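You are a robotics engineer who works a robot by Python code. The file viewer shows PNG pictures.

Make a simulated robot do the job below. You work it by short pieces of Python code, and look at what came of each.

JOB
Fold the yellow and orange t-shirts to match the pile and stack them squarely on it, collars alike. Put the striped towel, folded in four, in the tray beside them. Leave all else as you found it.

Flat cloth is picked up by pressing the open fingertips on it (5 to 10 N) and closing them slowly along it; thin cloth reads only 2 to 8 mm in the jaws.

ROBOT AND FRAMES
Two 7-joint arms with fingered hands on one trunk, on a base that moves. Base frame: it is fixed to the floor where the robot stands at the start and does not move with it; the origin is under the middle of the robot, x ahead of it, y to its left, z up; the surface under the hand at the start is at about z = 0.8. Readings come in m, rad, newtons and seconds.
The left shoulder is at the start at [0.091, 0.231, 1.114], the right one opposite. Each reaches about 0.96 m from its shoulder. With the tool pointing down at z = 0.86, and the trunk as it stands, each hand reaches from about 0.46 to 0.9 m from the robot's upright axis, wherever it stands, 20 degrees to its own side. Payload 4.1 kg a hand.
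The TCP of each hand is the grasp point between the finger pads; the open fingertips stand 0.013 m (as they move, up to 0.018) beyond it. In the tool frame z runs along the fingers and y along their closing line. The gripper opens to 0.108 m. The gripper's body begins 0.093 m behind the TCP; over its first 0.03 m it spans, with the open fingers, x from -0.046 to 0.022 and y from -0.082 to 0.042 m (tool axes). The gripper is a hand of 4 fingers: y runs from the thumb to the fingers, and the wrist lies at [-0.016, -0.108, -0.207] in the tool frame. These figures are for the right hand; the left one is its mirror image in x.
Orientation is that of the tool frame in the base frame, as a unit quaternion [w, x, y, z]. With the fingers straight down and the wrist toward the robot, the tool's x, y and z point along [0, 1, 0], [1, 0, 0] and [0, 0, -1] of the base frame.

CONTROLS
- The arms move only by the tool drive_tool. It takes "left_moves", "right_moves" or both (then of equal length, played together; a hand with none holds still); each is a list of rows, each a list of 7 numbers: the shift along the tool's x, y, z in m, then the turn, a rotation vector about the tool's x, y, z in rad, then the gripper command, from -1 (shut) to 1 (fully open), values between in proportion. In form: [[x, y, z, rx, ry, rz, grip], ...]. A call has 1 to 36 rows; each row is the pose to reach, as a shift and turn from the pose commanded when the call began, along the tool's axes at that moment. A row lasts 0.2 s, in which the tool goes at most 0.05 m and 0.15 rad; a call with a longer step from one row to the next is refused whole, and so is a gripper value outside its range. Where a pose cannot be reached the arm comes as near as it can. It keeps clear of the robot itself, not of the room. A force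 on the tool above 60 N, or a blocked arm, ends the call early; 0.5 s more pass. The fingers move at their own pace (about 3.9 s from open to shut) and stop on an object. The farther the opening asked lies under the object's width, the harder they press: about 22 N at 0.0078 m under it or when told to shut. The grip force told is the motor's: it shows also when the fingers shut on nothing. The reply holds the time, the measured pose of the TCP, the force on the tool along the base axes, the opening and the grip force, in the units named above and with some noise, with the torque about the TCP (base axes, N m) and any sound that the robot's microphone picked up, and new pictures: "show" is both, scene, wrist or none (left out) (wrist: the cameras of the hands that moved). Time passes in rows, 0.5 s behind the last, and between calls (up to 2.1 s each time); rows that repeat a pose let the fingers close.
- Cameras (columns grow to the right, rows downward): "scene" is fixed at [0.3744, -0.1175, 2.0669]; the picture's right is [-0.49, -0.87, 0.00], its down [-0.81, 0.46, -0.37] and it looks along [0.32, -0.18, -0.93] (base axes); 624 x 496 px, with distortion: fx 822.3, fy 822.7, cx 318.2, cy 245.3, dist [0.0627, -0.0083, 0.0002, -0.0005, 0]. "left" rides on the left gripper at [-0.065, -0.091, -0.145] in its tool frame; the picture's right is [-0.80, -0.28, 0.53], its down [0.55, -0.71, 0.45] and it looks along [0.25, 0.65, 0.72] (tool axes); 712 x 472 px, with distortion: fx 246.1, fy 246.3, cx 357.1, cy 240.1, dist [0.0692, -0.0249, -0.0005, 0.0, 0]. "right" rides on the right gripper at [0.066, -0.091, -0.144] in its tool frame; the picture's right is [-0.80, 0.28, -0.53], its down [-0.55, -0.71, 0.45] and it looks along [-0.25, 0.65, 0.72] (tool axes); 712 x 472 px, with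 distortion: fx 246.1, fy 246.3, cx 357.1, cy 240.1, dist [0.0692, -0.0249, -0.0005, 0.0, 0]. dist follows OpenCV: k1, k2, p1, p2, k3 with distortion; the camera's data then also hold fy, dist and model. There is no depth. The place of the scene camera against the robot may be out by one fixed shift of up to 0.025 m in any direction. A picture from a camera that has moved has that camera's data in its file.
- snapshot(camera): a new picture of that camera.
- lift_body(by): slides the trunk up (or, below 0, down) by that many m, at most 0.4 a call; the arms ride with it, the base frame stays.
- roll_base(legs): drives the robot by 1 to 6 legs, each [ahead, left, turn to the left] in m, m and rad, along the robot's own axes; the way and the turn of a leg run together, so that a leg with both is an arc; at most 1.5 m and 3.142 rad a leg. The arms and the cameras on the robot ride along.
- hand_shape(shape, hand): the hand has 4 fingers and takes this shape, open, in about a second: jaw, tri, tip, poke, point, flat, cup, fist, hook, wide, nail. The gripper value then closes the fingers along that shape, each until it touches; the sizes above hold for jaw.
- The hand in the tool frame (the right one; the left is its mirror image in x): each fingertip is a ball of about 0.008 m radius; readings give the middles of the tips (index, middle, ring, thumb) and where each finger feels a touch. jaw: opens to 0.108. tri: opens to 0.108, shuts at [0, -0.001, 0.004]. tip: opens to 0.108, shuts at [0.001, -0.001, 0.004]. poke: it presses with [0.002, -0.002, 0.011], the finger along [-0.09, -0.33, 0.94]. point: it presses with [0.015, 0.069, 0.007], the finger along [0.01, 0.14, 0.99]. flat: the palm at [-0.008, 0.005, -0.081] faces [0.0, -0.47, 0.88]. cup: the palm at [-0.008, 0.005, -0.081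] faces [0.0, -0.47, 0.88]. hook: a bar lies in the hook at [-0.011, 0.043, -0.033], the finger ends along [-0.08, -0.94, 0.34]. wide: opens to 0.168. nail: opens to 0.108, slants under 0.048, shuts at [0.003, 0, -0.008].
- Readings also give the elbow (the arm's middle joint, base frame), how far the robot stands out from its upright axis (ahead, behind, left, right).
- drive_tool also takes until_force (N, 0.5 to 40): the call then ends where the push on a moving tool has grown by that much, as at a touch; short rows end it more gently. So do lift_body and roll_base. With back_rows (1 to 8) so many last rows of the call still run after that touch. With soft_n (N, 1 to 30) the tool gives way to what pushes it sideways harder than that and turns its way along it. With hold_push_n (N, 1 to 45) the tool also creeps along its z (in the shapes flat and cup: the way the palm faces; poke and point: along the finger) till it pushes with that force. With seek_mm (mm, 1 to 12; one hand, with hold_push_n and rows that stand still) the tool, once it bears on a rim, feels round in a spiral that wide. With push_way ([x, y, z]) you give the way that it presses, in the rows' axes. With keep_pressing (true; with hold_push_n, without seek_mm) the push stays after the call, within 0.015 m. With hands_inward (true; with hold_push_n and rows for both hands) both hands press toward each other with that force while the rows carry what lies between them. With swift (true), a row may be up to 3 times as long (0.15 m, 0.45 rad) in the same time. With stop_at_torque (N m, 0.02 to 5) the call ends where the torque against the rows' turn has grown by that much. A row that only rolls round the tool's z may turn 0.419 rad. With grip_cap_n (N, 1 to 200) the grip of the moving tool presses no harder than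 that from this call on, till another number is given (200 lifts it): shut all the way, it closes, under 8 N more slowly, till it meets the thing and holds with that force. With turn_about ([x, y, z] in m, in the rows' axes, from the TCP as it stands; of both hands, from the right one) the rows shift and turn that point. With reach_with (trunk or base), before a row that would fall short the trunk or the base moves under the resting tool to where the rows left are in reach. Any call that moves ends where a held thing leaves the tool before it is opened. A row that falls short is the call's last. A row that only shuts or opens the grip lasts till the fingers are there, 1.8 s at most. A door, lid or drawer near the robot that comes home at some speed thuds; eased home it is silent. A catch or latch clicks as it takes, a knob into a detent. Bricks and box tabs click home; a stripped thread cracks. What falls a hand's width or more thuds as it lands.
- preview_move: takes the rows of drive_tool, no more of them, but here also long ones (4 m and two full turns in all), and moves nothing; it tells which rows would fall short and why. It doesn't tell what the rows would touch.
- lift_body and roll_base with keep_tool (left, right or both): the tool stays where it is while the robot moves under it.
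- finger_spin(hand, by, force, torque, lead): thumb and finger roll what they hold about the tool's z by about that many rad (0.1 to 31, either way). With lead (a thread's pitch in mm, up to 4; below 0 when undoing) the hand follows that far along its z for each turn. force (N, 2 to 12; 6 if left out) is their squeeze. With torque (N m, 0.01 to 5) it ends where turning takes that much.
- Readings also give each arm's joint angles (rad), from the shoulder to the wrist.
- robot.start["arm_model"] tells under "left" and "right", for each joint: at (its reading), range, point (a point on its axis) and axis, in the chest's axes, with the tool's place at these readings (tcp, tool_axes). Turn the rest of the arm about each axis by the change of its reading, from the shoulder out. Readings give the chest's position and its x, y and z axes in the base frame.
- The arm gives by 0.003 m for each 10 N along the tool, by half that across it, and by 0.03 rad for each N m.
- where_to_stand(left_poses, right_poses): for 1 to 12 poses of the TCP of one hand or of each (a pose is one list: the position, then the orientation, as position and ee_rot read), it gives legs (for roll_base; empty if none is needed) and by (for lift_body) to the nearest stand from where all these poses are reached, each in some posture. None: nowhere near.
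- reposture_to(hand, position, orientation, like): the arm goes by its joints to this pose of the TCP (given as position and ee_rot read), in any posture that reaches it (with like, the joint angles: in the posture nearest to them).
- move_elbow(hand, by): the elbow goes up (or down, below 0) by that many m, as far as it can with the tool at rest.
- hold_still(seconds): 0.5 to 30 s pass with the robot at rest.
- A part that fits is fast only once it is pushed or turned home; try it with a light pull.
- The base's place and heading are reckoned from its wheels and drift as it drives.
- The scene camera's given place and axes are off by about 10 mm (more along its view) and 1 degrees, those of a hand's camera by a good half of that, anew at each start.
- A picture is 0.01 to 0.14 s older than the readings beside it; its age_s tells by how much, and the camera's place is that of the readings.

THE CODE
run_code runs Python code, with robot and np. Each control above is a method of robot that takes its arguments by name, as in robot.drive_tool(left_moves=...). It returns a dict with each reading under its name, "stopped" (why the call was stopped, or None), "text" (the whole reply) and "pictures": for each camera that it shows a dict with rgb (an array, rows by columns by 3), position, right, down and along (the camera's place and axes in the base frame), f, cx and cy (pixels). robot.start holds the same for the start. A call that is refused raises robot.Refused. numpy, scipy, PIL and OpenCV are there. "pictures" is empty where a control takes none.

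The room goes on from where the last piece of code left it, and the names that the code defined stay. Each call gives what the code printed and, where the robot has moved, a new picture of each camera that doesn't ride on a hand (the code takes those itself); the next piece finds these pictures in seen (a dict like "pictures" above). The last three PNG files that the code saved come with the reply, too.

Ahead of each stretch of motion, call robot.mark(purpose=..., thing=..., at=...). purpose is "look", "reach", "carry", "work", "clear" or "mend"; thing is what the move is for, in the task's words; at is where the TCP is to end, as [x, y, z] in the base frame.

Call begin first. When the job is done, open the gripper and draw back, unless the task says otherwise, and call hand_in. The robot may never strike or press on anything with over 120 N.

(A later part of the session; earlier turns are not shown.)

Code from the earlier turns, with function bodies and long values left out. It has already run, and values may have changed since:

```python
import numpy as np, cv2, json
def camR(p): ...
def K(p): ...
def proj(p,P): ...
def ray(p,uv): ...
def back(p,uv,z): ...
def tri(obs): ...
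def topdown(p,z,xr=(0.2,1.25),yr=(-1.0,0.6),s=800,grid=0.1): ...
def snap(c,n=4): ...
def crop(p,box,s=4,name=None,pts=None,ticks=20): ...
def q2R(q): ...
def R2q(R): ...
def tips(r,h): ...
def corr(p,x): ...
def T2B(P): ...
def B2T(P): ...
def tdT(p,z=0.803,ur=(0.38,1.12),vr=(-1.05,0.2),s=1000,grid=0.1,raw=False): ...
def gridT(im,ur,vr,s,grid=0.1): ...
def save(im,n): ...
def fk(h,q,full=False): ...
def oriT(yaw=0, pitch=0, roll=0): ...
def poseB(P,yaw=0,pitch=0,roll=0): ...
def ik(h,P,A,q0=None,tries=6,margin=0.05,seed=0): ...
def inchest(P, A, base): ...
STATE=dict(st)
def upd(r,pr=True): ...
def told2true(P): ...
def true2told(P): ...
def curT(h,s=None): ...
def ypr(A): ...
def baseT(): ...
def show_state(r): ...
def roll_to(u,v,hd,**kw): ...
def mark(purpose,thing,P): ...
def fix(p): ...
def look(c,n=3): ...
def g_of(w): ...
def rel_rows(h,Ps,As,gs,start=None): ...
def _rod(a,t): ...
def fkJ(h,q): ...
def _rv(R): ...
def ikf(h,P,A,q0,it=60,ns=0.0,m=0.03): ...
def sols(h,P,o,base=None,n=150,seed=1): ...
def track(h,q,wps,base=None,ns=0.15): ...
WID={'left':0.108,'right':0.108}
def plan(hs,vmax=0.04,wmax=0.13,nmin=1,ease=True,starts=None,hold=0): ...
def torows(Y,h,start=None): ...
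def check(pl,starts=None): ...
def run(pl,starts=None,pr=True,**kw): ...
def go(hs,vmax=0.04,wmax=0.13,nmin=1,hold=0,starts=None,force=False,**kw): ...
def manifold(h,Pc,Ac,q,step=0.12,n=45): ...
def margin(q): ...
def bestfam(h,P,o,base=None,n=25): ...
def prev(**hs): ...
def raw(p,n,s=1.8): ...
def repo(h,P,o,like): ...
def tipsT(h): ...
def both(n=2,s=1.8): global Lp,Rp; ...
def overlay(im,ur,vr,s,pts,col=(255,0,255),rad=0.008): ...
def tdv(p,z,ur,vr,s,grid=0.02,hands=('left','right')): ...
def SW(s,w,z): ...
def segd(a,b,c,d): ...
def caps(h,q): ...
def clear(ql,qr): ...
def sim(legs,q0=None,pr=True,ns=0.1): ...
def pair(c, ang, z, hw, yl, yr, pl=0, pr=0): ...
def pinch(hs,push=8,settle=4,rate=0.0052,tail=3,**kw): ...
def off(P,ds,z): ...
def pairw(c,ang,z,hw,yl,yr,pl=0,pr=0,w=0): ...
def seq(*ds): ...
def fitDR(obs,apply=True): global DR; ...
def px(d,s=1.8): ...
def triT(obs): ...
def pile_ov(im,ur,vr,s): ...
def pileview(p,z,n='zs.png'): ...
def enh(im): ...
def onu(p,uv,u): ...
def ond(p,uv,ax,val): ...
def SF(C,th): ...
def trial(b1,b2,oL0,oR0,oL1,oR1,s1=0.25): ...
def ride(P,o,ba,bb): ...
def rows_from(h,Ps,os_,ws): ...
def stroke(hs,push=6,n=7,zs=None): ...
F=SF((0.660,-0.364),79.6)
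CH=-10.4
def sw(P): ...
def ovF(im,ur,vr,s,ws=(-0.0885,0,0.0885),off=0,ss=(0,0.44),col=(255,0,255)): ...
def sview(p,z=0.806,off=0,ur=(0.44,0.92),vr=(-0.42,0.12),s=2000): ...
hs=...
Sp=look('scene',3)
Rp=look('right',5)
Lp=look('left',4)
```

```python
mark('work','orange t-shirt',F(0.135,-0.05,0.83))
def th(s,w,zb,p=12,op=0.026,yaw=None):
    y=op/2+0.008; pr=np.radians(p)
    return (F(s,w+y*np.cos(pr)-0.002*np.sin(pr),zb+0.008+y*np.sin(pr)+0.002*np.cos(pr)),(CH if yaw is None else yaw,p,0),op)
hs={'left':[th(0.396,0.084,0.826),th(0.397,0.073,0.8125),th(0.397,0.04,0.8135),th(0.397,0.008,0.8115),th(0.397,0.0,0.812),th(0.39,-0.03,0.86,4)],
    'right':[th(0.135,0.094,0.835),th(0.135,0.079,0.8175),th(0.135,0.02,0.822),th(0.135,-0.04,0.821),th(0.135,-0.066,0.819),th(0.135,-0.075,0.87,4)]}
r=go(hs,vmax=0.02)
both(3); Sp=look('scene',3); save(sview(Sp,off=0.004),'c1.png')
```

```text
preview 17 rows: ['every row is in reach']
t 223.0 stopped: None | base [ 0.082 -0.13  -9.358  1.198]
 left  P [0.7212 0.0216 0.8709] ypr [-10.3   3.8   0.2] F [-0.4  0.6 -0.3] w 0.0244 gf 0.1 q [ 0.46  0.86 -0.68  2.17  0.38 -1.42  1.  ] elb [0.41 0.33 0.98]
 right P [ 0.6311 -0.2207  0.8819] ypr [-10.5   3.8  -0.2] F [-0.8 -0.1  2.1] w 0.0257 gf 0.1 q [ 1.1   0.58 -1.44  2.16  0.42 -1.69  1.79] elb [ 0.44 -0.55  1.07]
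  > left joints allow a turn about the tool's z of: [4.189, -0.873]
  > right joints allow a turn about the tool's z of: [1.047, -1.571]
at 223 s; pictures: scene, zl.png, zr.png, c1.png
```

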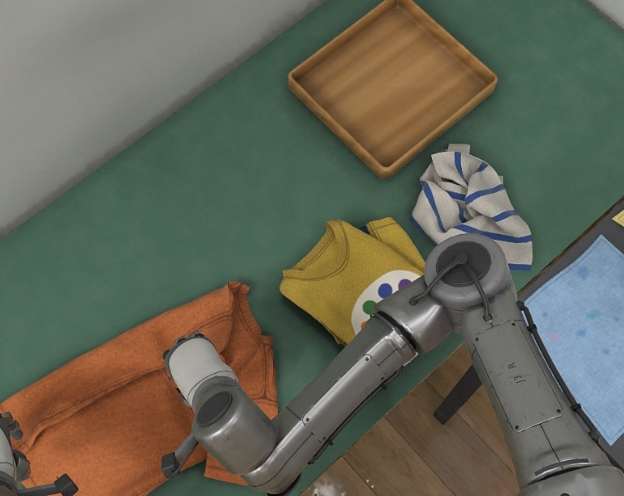

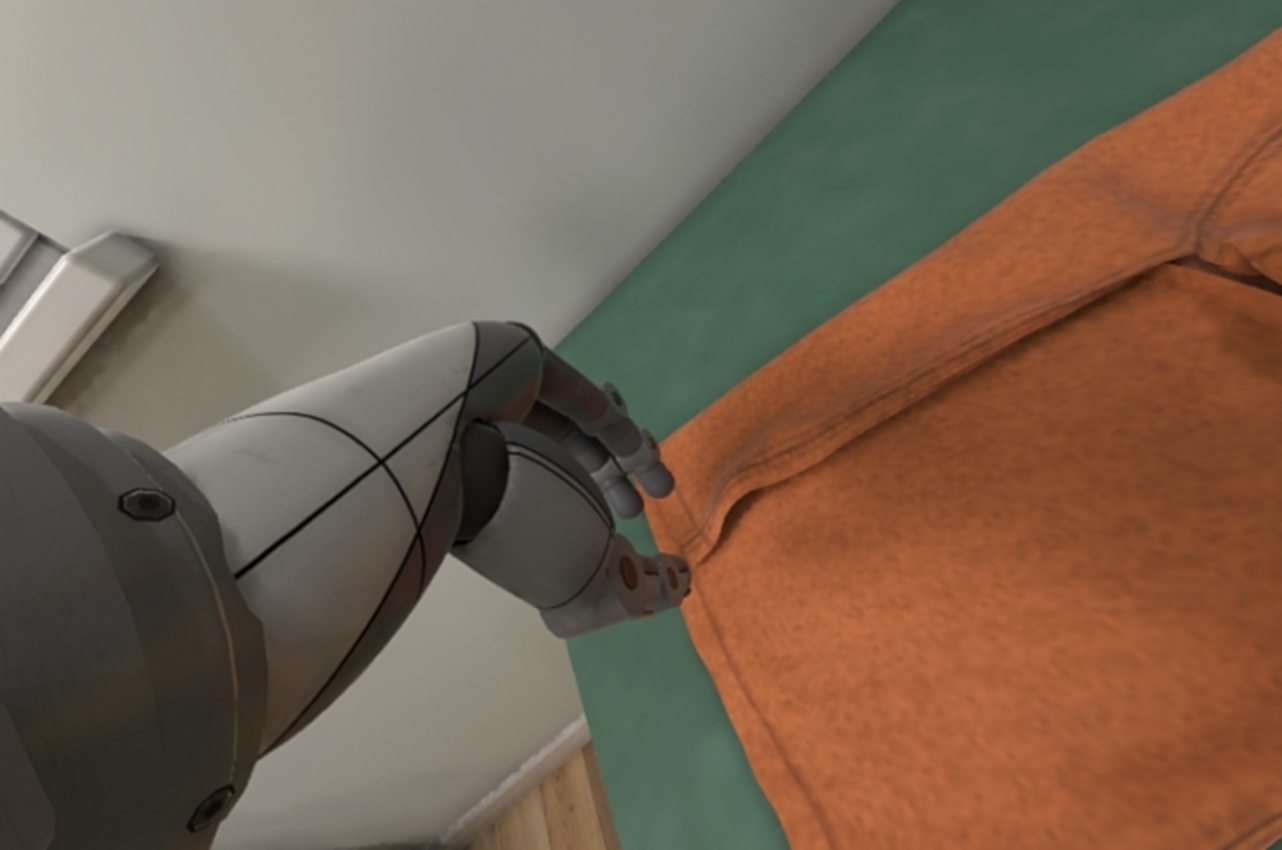

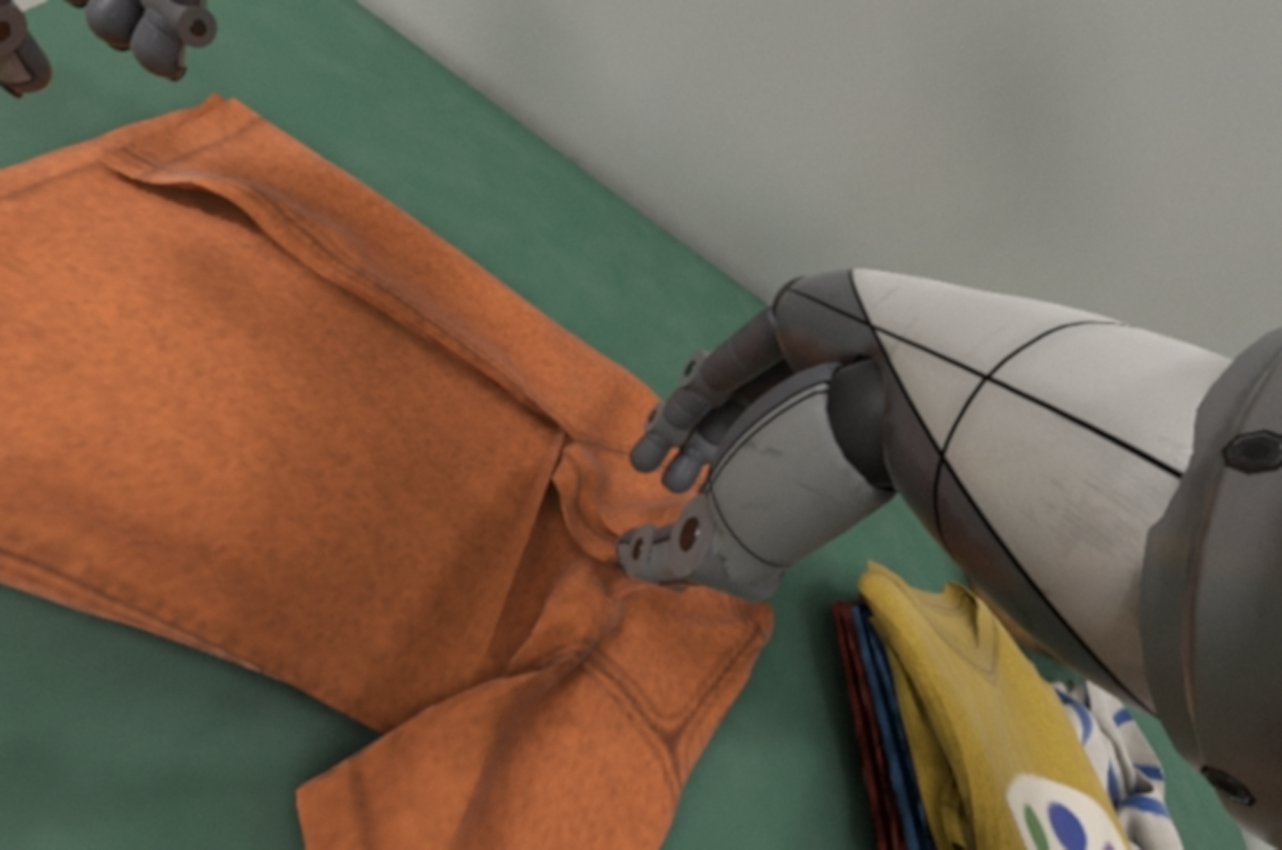

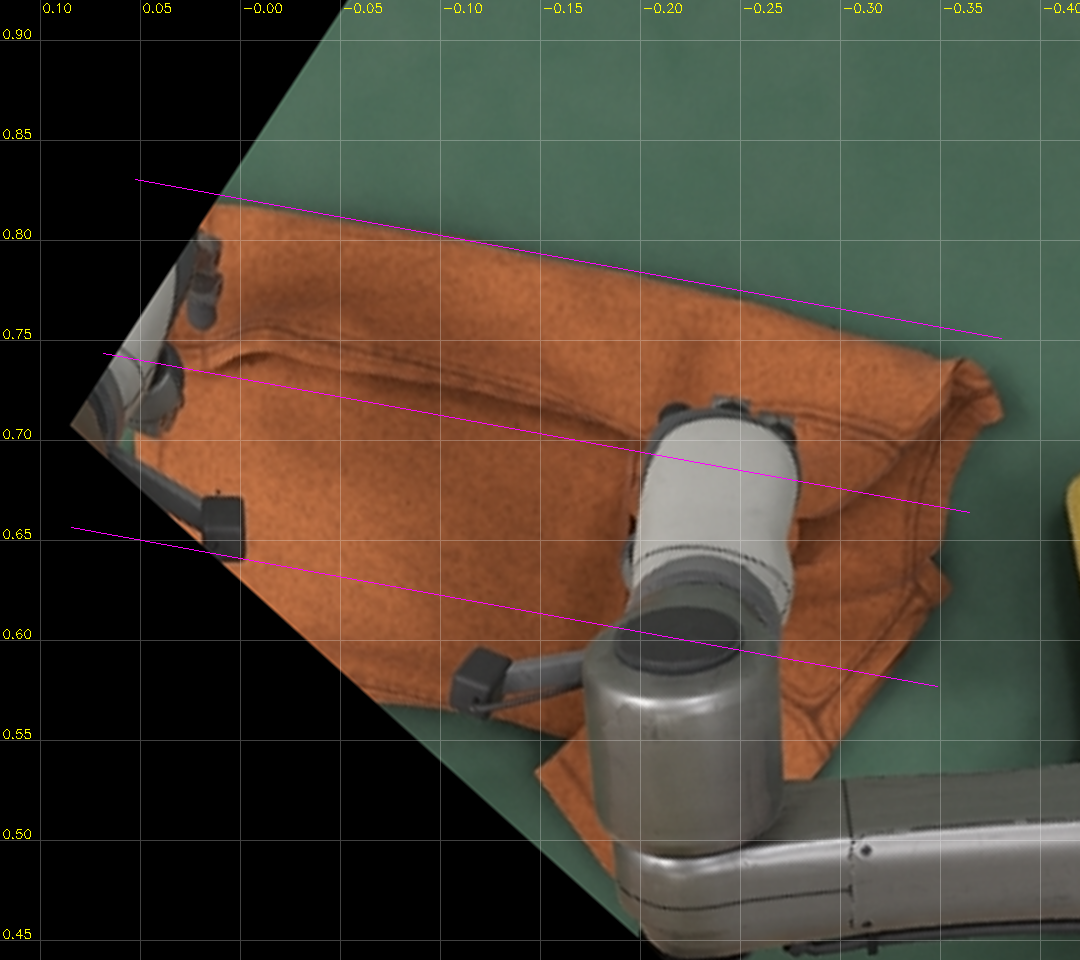

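```python
save(np.hstack([ovF(tdT(Lp,0.804,(0.50,0.86),(-0.2,0.12),1800,0.05),(0.50,0.86),(-0.2,0.12),1800,off=0.004),ovF(tdT(Rp,0.804,(0.50,0.86),(-0.3,0.12),1800,0.05),(0.50,0.86),(-0.3,0.12),1800,off=0.004)]),'z2.png')
for yr in (-35,-25,-15):
  for pr_ in (0,-10):
    print(yr,pr_); prev(right=[((0.54,-0.21,0.87),(yr*0.7,pr_,0)),((0.499,-0.207,0.814),(yr,pr_,0))],left=[((0.64,0.03,0.86),(-10,0,0)),((0.605,0.03,0.814),(-10,0,0))])
q=sim([(baseT(),{'right':((0.499,-0.207,0.814),(-30,0,0)),'left':((0.605,0.03,0.814),(-10,0,0))})])
```

```text
-35 0
['every row is in reach']
-35 -10
['every row is in reach']
-25 0
['every row is in reach']
-25 -10
['every row is in reach']
-15 0
['every row is in reach']
-15 -10
['every row is in reach']
 l err 0.000 m 0.17 [ 0.2  0.9 -0.8  2.3  0.2 -1.4  1.1] ez 0.96 | r err 0.000 m 0.04 [ 1.1  0.4 -1.7  2.3  0.5 -2.   2.5] ez 1.06 | clr 0.059
at 223 s; pictures: scene, z2.png
```

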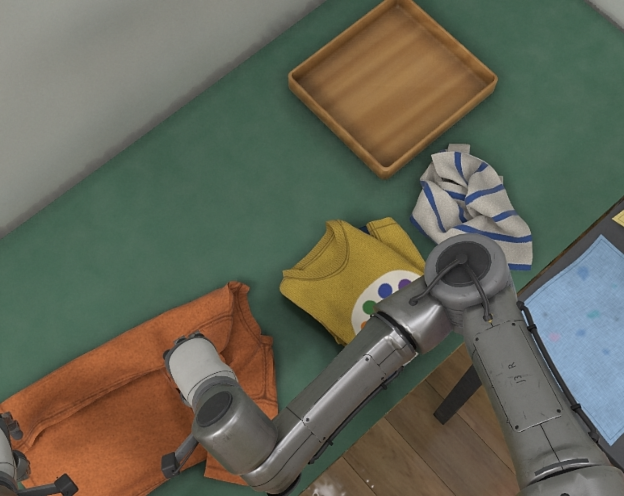

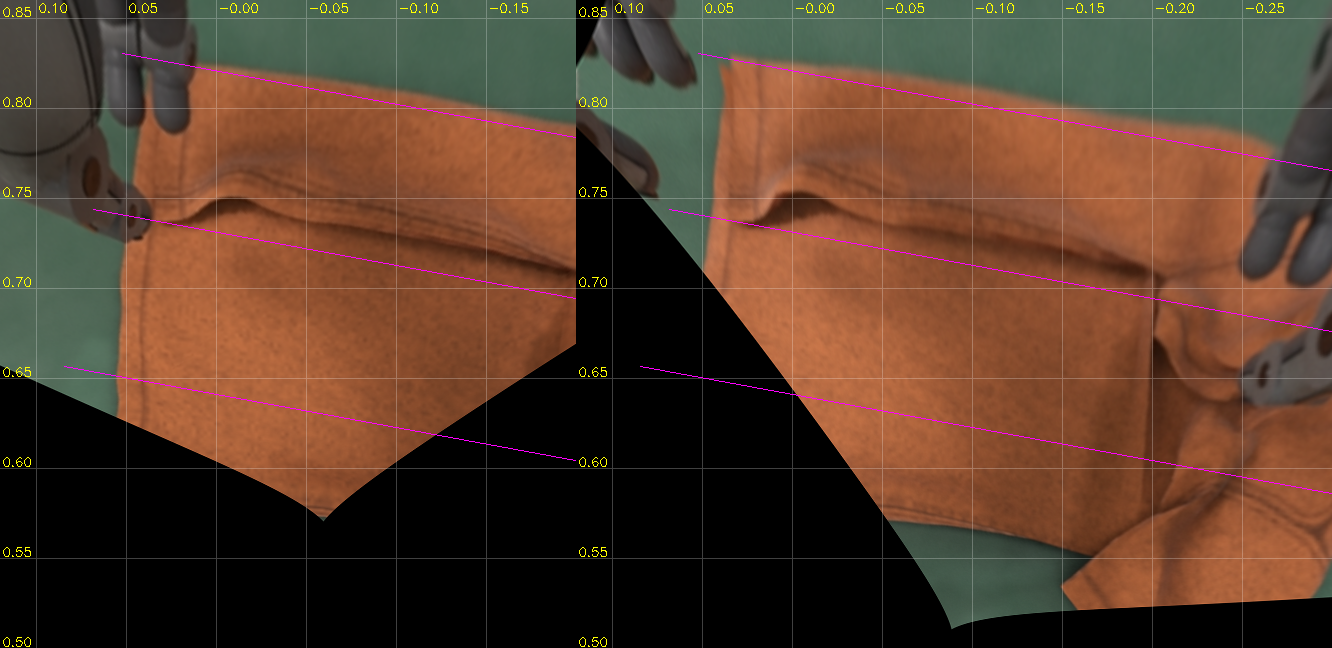

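```python
mark('reach','orange t-shirt',(0.499,-0.207,0.814))
hs={'left':[(F(0.385,-0.085,0.865),(CH,0,0),0.024),(F(0.385,-0.124,0.834),(CH,0,0),0.024)],
    'right':[((0.54,-0.212,0.872),(-24,2,0),0.024),((0.501,-0.207,0.836),(-32,0,0),0.024)]}
r=go(hs,vmax=0.028)
both(3)
a=tdv(Lp,0.803,(0.53,0.71),(-0.07,0.11),3000); b=tdv(Rp,0.805,(0.42,0.60),(-0.29,-0.11),3000)
save(np.hstack([a[:540,:540],b[:540,:540]]),'z2.png'); print(sw(curT('left')[0]),sw(curT('right')[0]))
```

```text
preview 6 rows: ['every row is in reach']
t 224.7 stopped: None | base [ 0.082 -0.13  -9.358  1.198]
 left  P [0.6078 0.037  0.8339] ypr [-10.5   0.1  -0.1] F [0.1 1.  0.8] w 0.0241 gf 0.1 q [ 0.24  0.92 -0.73  2.4   0.26 -1.47  1.09] elb [0.34 0.36 0.96]
 right P [ 0.501  -0.2064  0.8351] ypr [-32.    0.2   0. ] F [-1.4 -0.2  1.2] w 0.0244 gf 0.1 q [ 1.21  0.44 -1.74  2.35  0.64 -2.    2.57] elb [ 0.47 -0.49  1.08]
  > left joints allow a turn about the tool's z of: [4.538, -0.698]
  > right joints allow a turn about the tool's z of: [0.349, -4.887]
[ 0.385  -0.1238] [ 0.1264 -0.1848]
at 225 s; pictures: scene, zl.png, zr.png, z2.png
```

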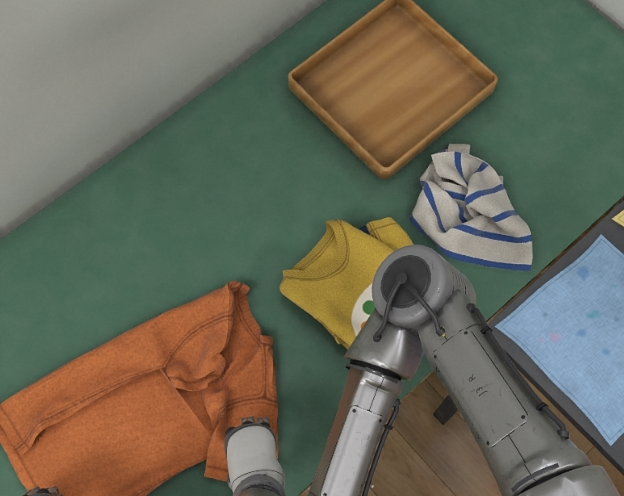

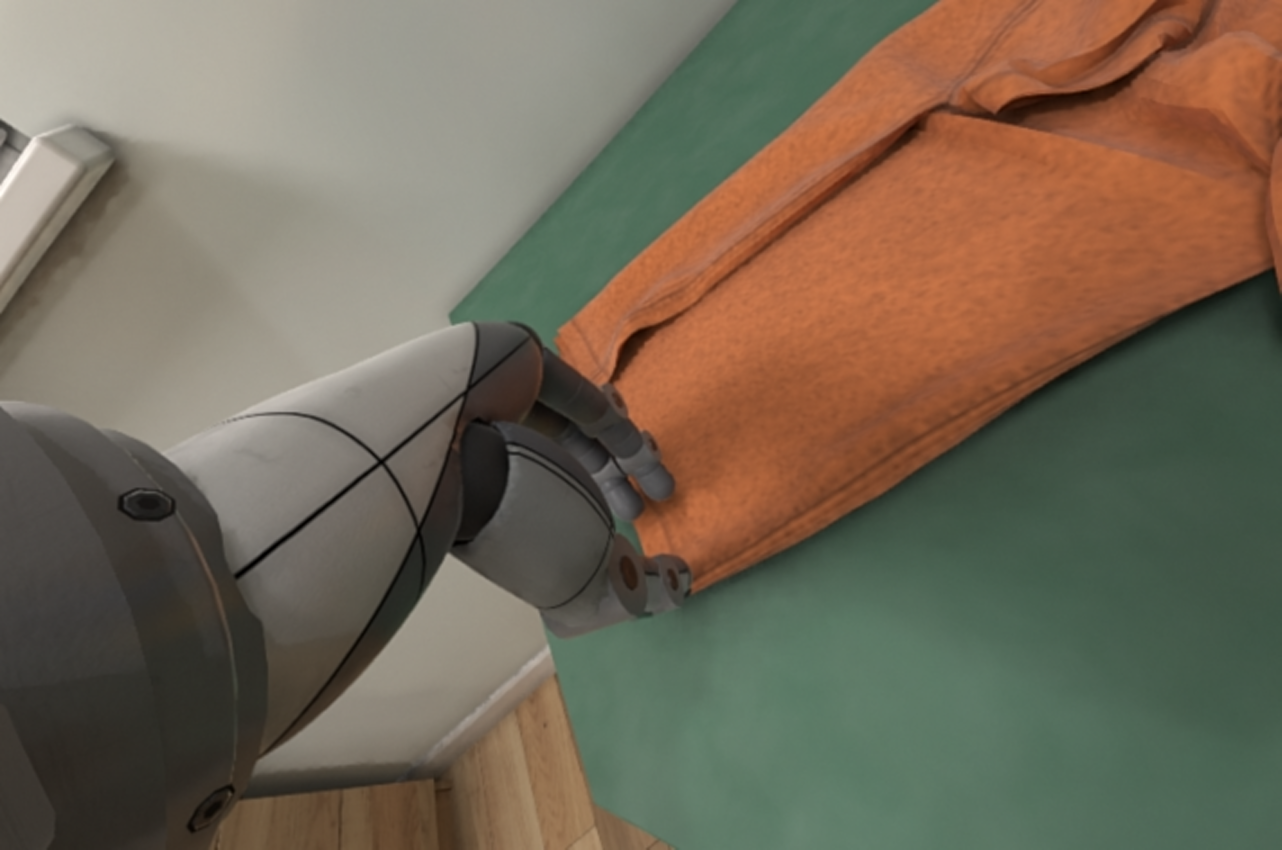

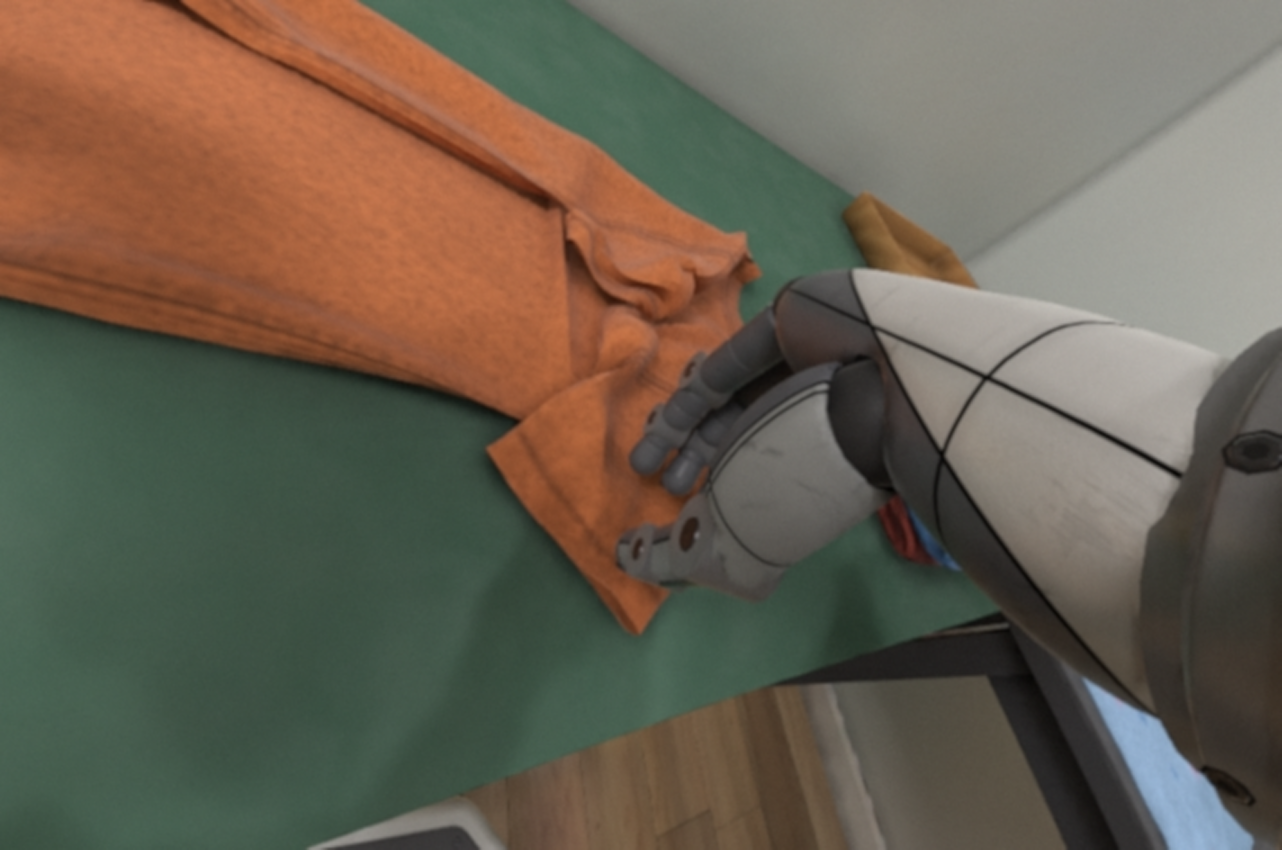

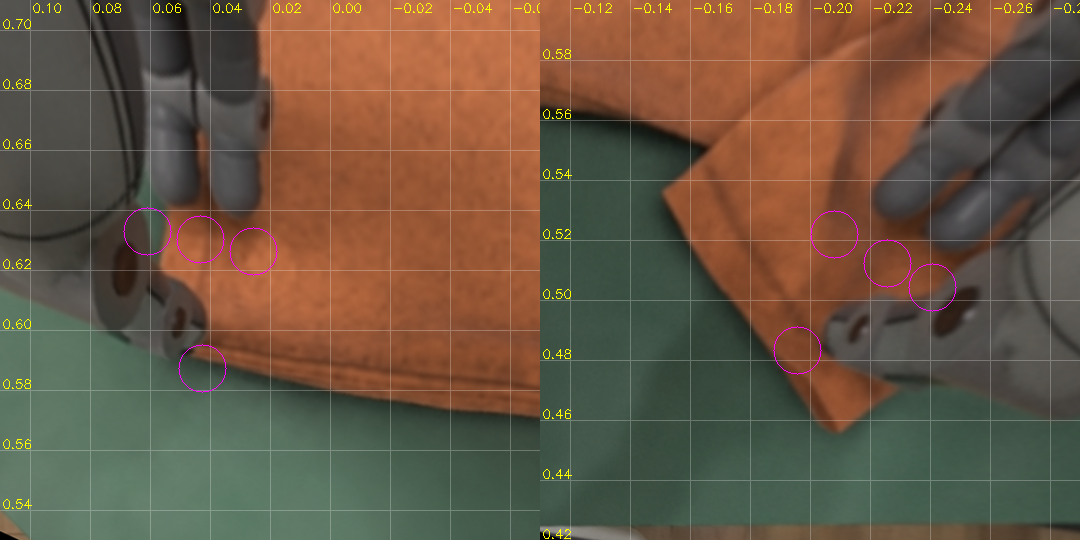

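```python
Sp=look('scene',4); save(sview(Sp,0.81,off=0.004),'c1.png'); crop(Rp,(280,80,440,240),6,'c2.png')
```

```text
at 225 s; pictures: c1.png, c2.png
```

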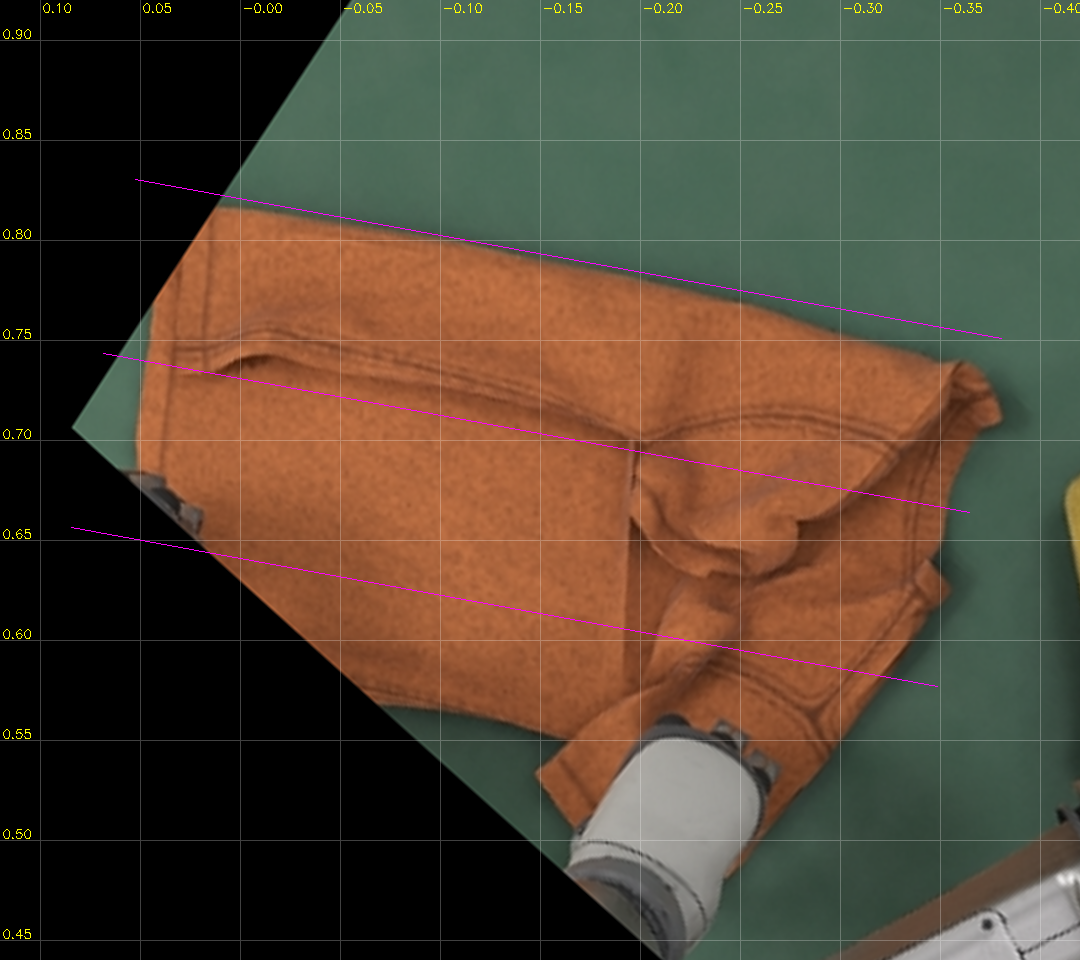

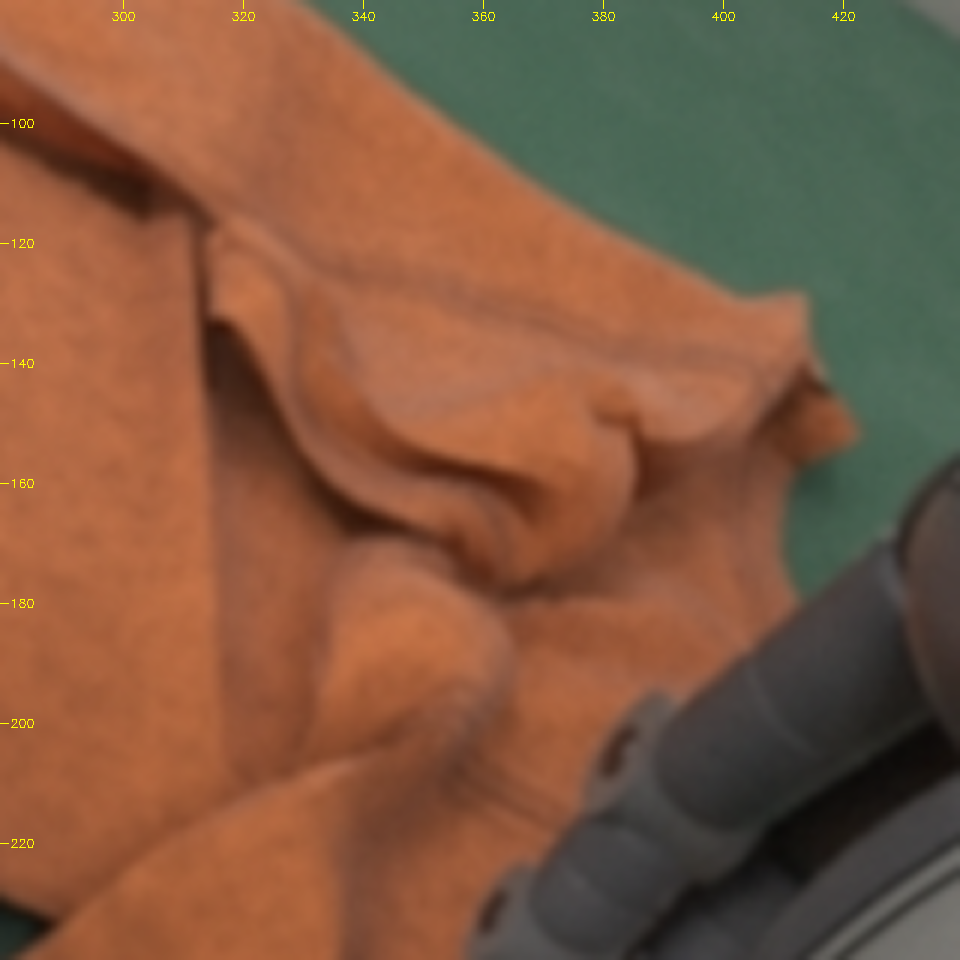

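```python
mark('work','orange t-shirt',(0.51,-0.212,0.814))
r=pinch({'left':(np.array([0.009,-0.008,-0.0195]),1),'right':(np.array([0.0005,0,-0.0205]),1)},settle=3)
both(2); Sp=look('scene',3); save(sview(Sp,0.81,off=0.004),'c1.png'); print(sw(curT('left')[0]),sw(curT('right')[0]))
```

```text
t 228.0 stopped: None | base [ 0.082 -0.13  -9.358  1.199]
 left  P [0.6274 0.027  0.8134] ypr [-10.5   0.4  -0.3] F [-1.9  0.7  9.5] w 0.0053 gf 22.3 q [ 0.26  0.87 -0.75  2.3   0.23 -1.42  1.07] elb [0.34 0.35 0.95]
 right P [ 0.5099 -0.2119  0.8129] ypr [-31.8   0.3   0.2] F [-1.1 -1.   9.2] w 0.0046 gf 22.1 q [ 1.18  0.44 -1.78  2.3   0.58 -1.94  2.54] elb [ 0.47 -0.5   1.07]
  > left_mean force: [-1.92, 1.57, 8.48]
  > right_mean force: [-0.61, -0.22, 7.87]
  > left joints allow a turn about the tool's z of: [4.538, -0.698]
  > right joints allow a turn about the tool's z of: [0.349, -5.061]
[ 0.3787 -0.1026] [ 0.1225 -0.1751]
at 228 s; pictures: scene, zl.png, zr.png, c1.png
```

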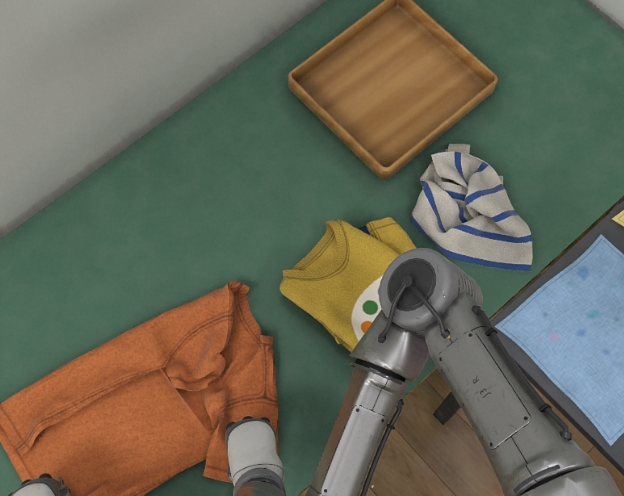

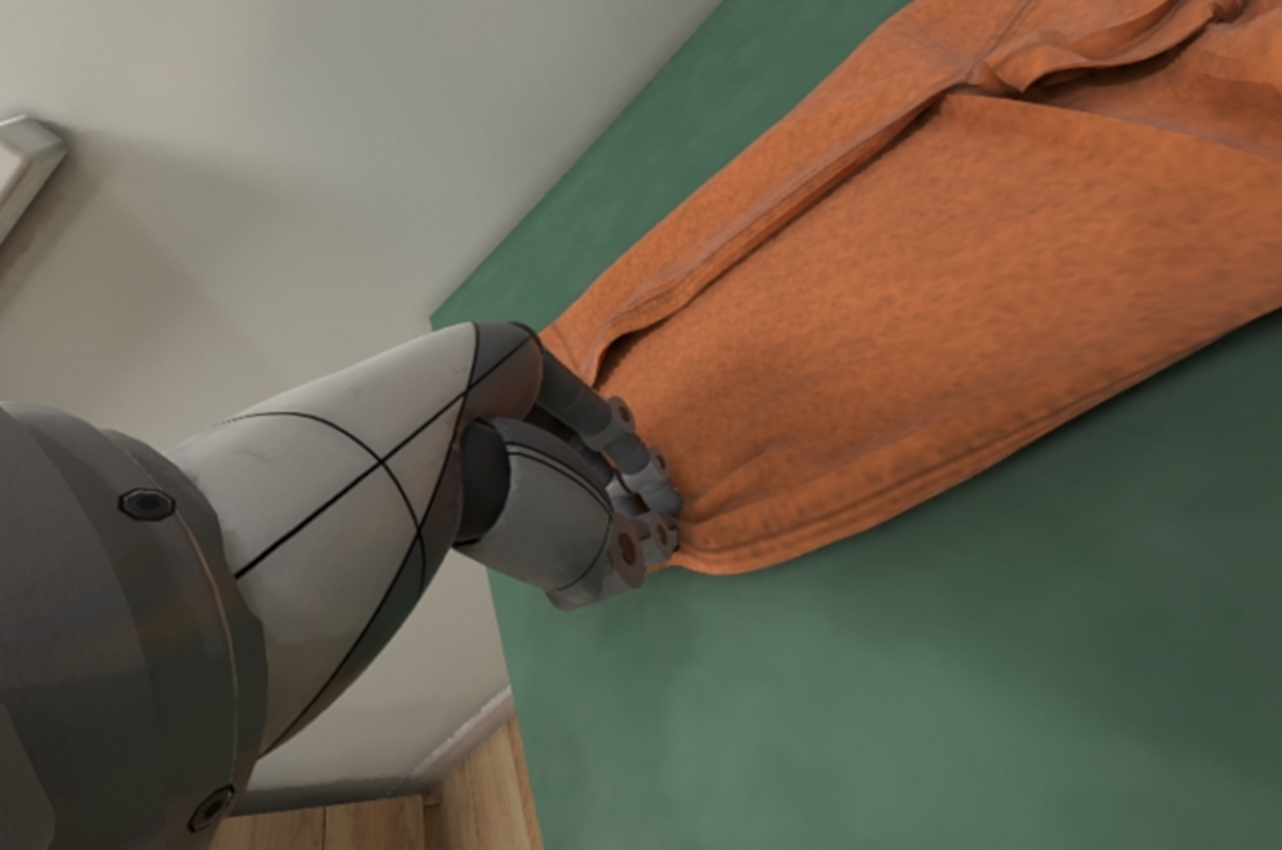

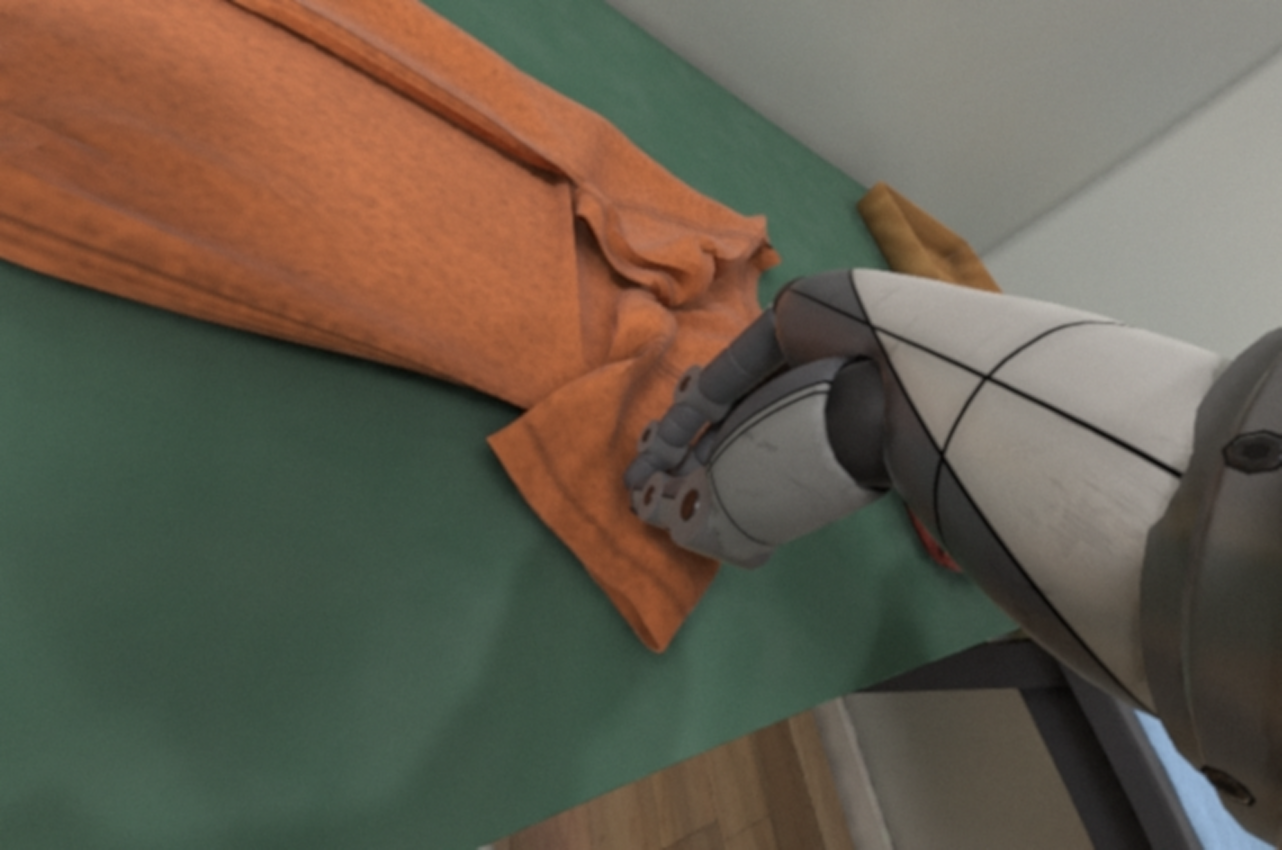

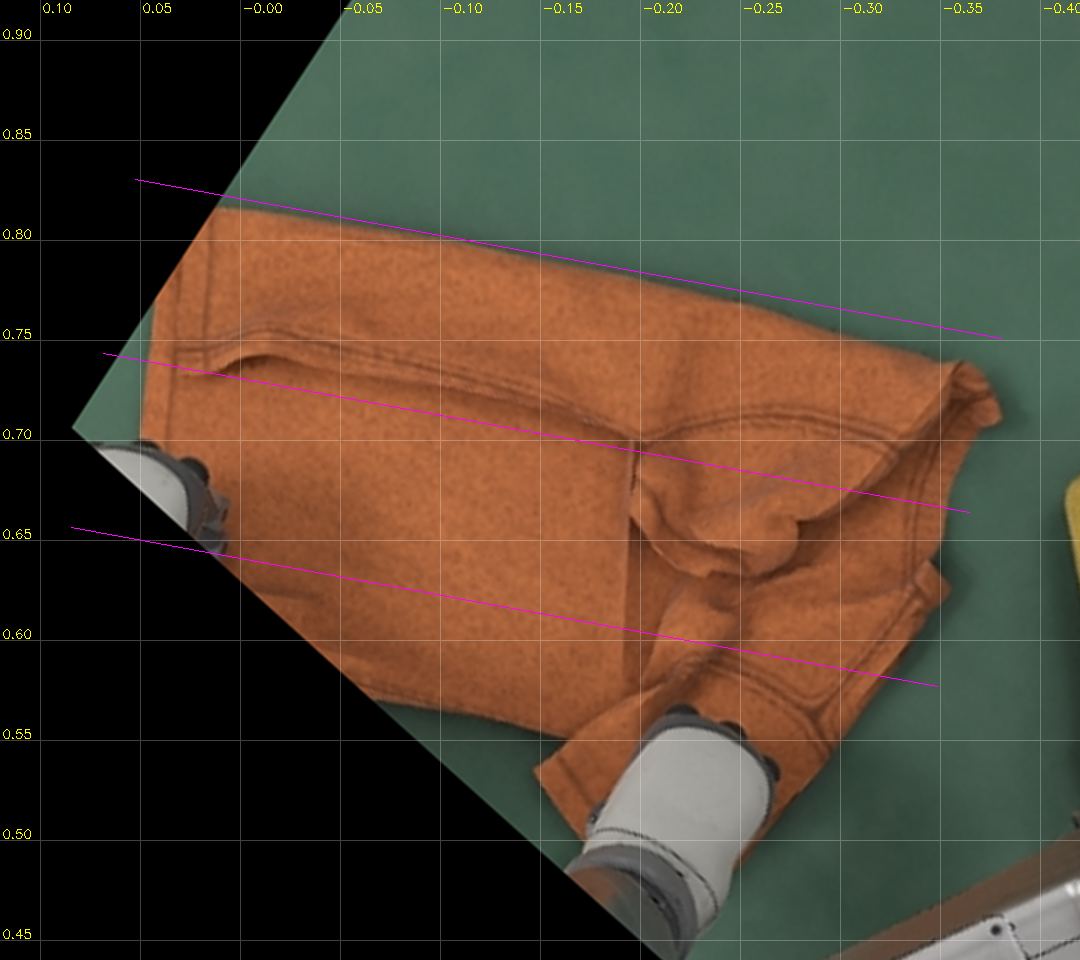

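```python
Rp=look('right',5); crop(Rp,(300,220,430,370),7,'c2.png')
print(STATE['right_fingertips'],STATE.get('right_touch'),STATE['left_fingertips'],STATE.get('left_touch')); print(r['text'])
```

```text
[[0.0075, 0.0078, 0.0026], [-0.0111, 0.0039, 0.0008], [-0.0261, 0.0049, 0.0005], [0.0027, 0.0004, -0.0008]] None [[-0.009, 0.0093, 0.0028], [0.0101, 0.0067, 0.0021], [0.0269, 0.0062, 0.0], [-0.0019, -0.004, 0.0012]] [[-0.0152, 0.0278, 0.0029], None, None, None]
t: 228.0
left_position: [0.6027, 0.1641, 0.8134]
left_ee_rot: [0.004, 0.694, 0.72, 0.001]
left_ft_force: [-1.9, 0.7, 9.5]
left_mean force: [-1.92, 1.57, 8.48]
left_wrist_torque: [-0.37, -0.15, 0.08]
left_gripper_width: 0.0053
left_finger_force: 22.3
left_shape: jaw
left_fingertips: [[-0.009, 0.0093, 0.0028], [0.0101, 0.0067, 0.0021], [0.0269, 0.0062, 0.0], [-0.0019, -0.004, 0.0012]]
left_joint angles: [0.258, 0.867, -0.752, 2.304, 0.234, -1.415, 1.073]
left_elbow: [0.261, 0.416, 0.952]
right_position: [0.5402, -0.0947, 0.8129]
right_ee_rot: [0.001, 0.815, 0.579, 0.003]
right_ft_force: [-1.1, -1.0, 9.2]
right_mean force: [-0.61, -0.22, 7.87]
right_wrist_torque: [0.08, 0.01, 0.07]
right_gripper_width: 0.0046
right_finger_force: 22.1
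right_shape: jaw
right_fingertips: [[0.0075, 0.0078, 0.0026], [-0.0111, 0.0039, 0.0008], [-0.0261, 0.0049, 0.0005], [0.0027, 0.0004, -0.0008]]
right_joint angles: [1.182, 0.445, -1.775, 2.297, 0.579, -1.941, 2.541]
right_elbow: [0.564, -0.385, 1.074]
left joints allow a turn about the tool's z of: [4.538, -0.698]
right joints allow a turn about the tool's z of: [0.349, -5.061]
trunk travel left (down, up): [-0.706, 0.234]
robot x, y, heading: [0.1046, -0.1082, 0.057]
stands out: [0.56, 0.29, 0.59, 0.38]
chest position: [0.1076, -0.1042, 1.1986]
chest axes: [[0.9985, 0.0545, -0.0015], [-0.0545, 0.9985, -0.0008], [0.0015, 0.0008, 1.0]]
at 228 s; pictures: c2.png
```

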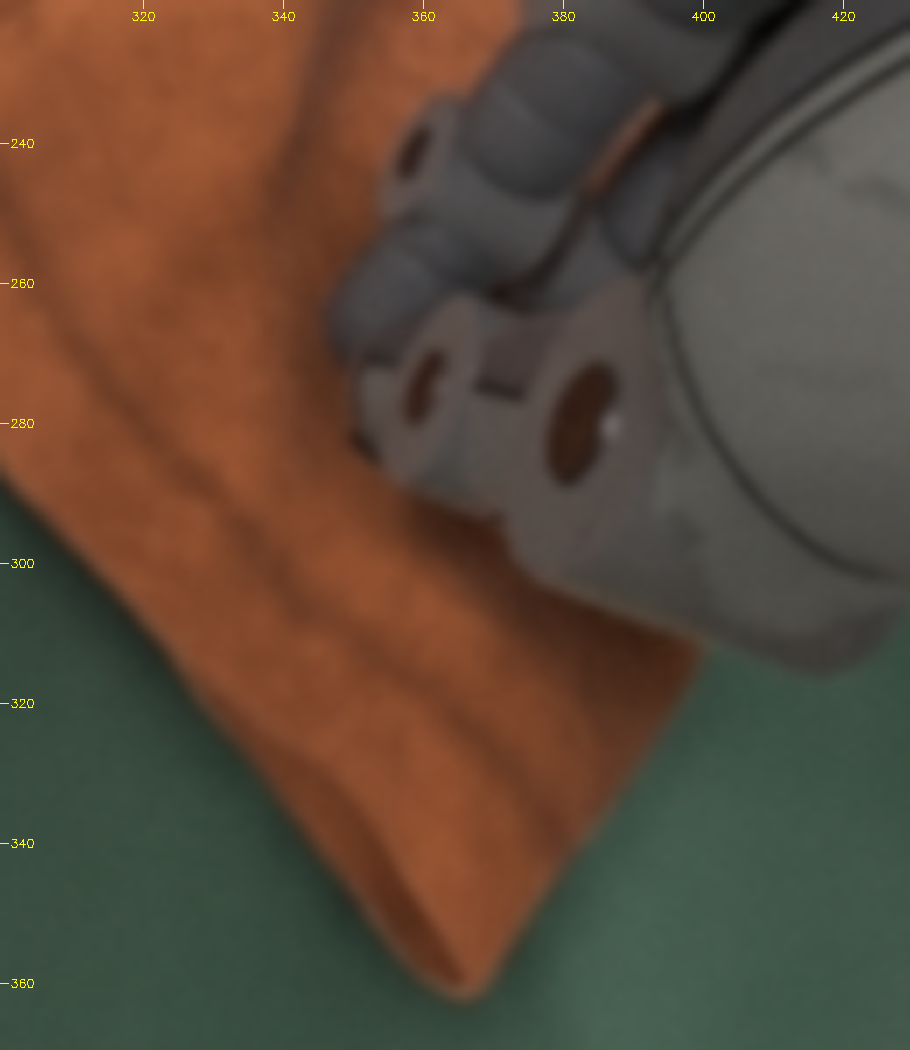

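```python
P=curT('right')[0]
r=go({'right':[((P[0]+0.004,P[1]-0.001,0.835),(-31,0,0),0)]},vmax=0.012)
Rp=look('right',3); raw(Rp,'zr.png',1.8); print(STATE['right_fingertips'])
```

```text
preview 3 rows: ['every row is in reach']
t 229.4 stopped: stopped in row 3 (right hand): the held thing left the tool; the commanded pose is now the measured one | base [ 0.082 -0.13  -9.358  1.198]
 left  P [0.6285 0.0264 0.8146] ypr [-10.5   0.6  -0.4] F [-0.5  1.2  0.8] w 0.0 gf 22.3 q [ 0.26  0.87 -0.75  2.31  0.24 -1.42  1.08] elb [0.34 0.35 0.95]
 right P [ 0.5143 -0.2129  0.8314] ypr [-31.4  -0.4   0. ] F [-1.5 -0.6 -0.2] w 0.0 gf 22.1 q [ 1.2   0.46 -1.73  2.33  0.62 -1.95  2.52] elb [ 0.47 -0.5   1.08]
  > right joints allow a turn about the tool's z of: [0.349, -4.887]
  > stopped in row 3 (right hand): the held thing left the tool; the commanded pose is now the measured one
[[0.0113, 0.007, 0.0052], [-0.0101, 0.0022, 0.001], [-0.0272, 0.0044, 0.0003], [0.0037, 0.0019, -0.0002]]
at 229 s; pictures: scene, zr.png
```

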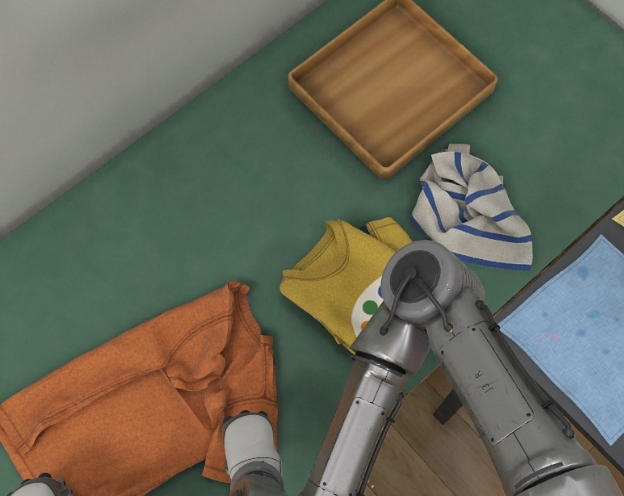

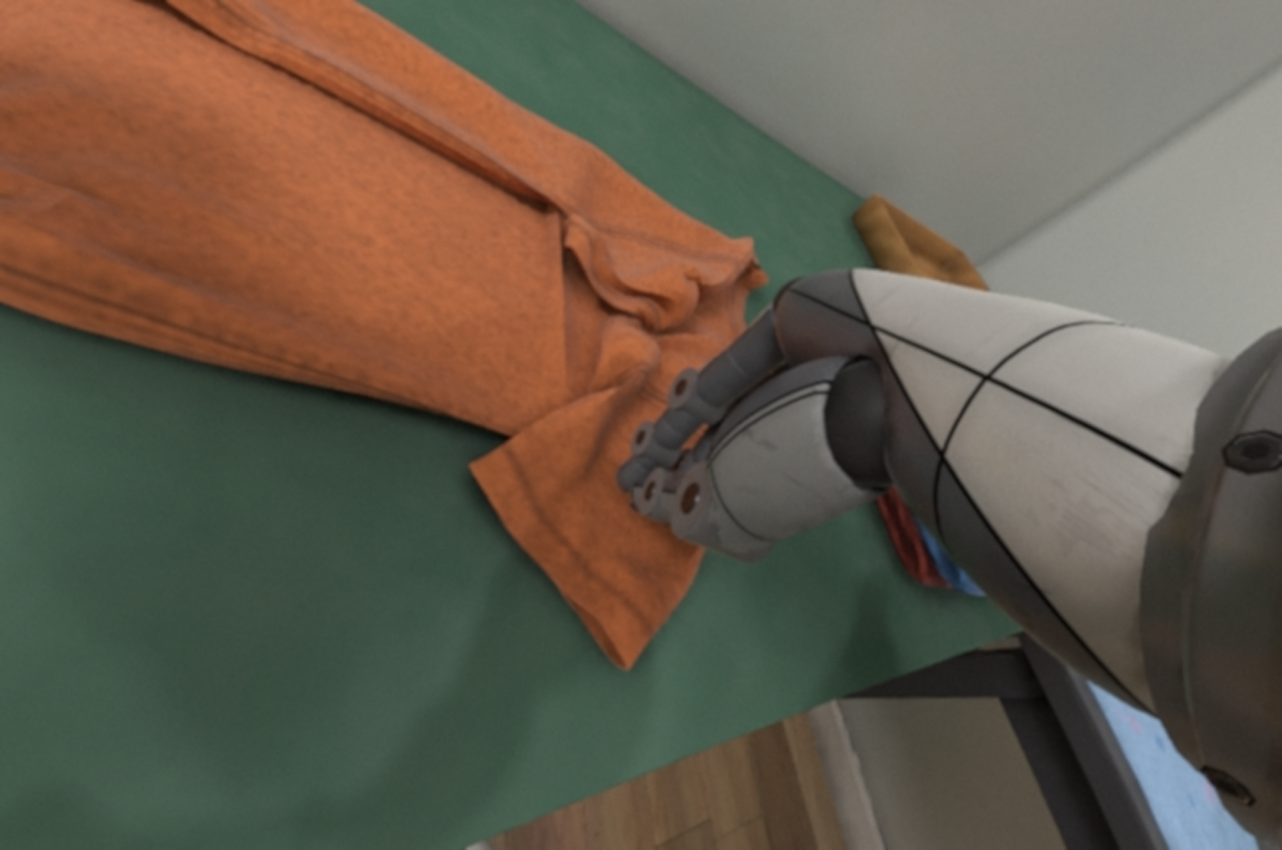

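```python
mark('mend','orange t-shirt',(0.52,-0.215,0.814))
WID['right']=0.0
r=go({'right':[((0.5095,-0.2075,0.829),(-29,3,0),0.04)]})
Rp=look('right',2); save(tdv(Rp,0.805,(0.42,0.60),(-0.29,-0.11),3000)[:540,:540],'z2.png')
print(tipsT('right'))
```

```text
preview 8 rows: ['every row is in reach']
t 231.6 stopped: None | base [ 0.082 -0.13  -9.358  1.198]
 left  P [0.6282 0.0269 0.815 ] ypr [-10.5   0.6  -0.4] F [-0.8  1.2  2.9] w 0.0 gf 22.0 q [ 0.26  0.87 -0.75  2.31  0.24 -1.42  1.08] elb [0.34 0.35 0.95]
 right P [ 0.5093 -0.2077  0.8289] ypr [-29.1   2.6  -0.1] F [-1.8  0.7  1.7] w 0.0389 gf 0.2 q [ 1.2   0.43 -1.78  2.33  0.56 -1.99  2.52] elb [ 0.47 -0.49  1.08]
  > right joints allow a turn about the tool's z of: [0.349, -4.712]
[[ 0.5372 -0.2142  0.8265]
 [ 0.5288 -0.2304  0.8262]
 [ 0.5205 -0.2443  0.8307]
 [ 0.4846 -0.1962  0.8255]]
at 232 s; pictures: scene, z2.png
```

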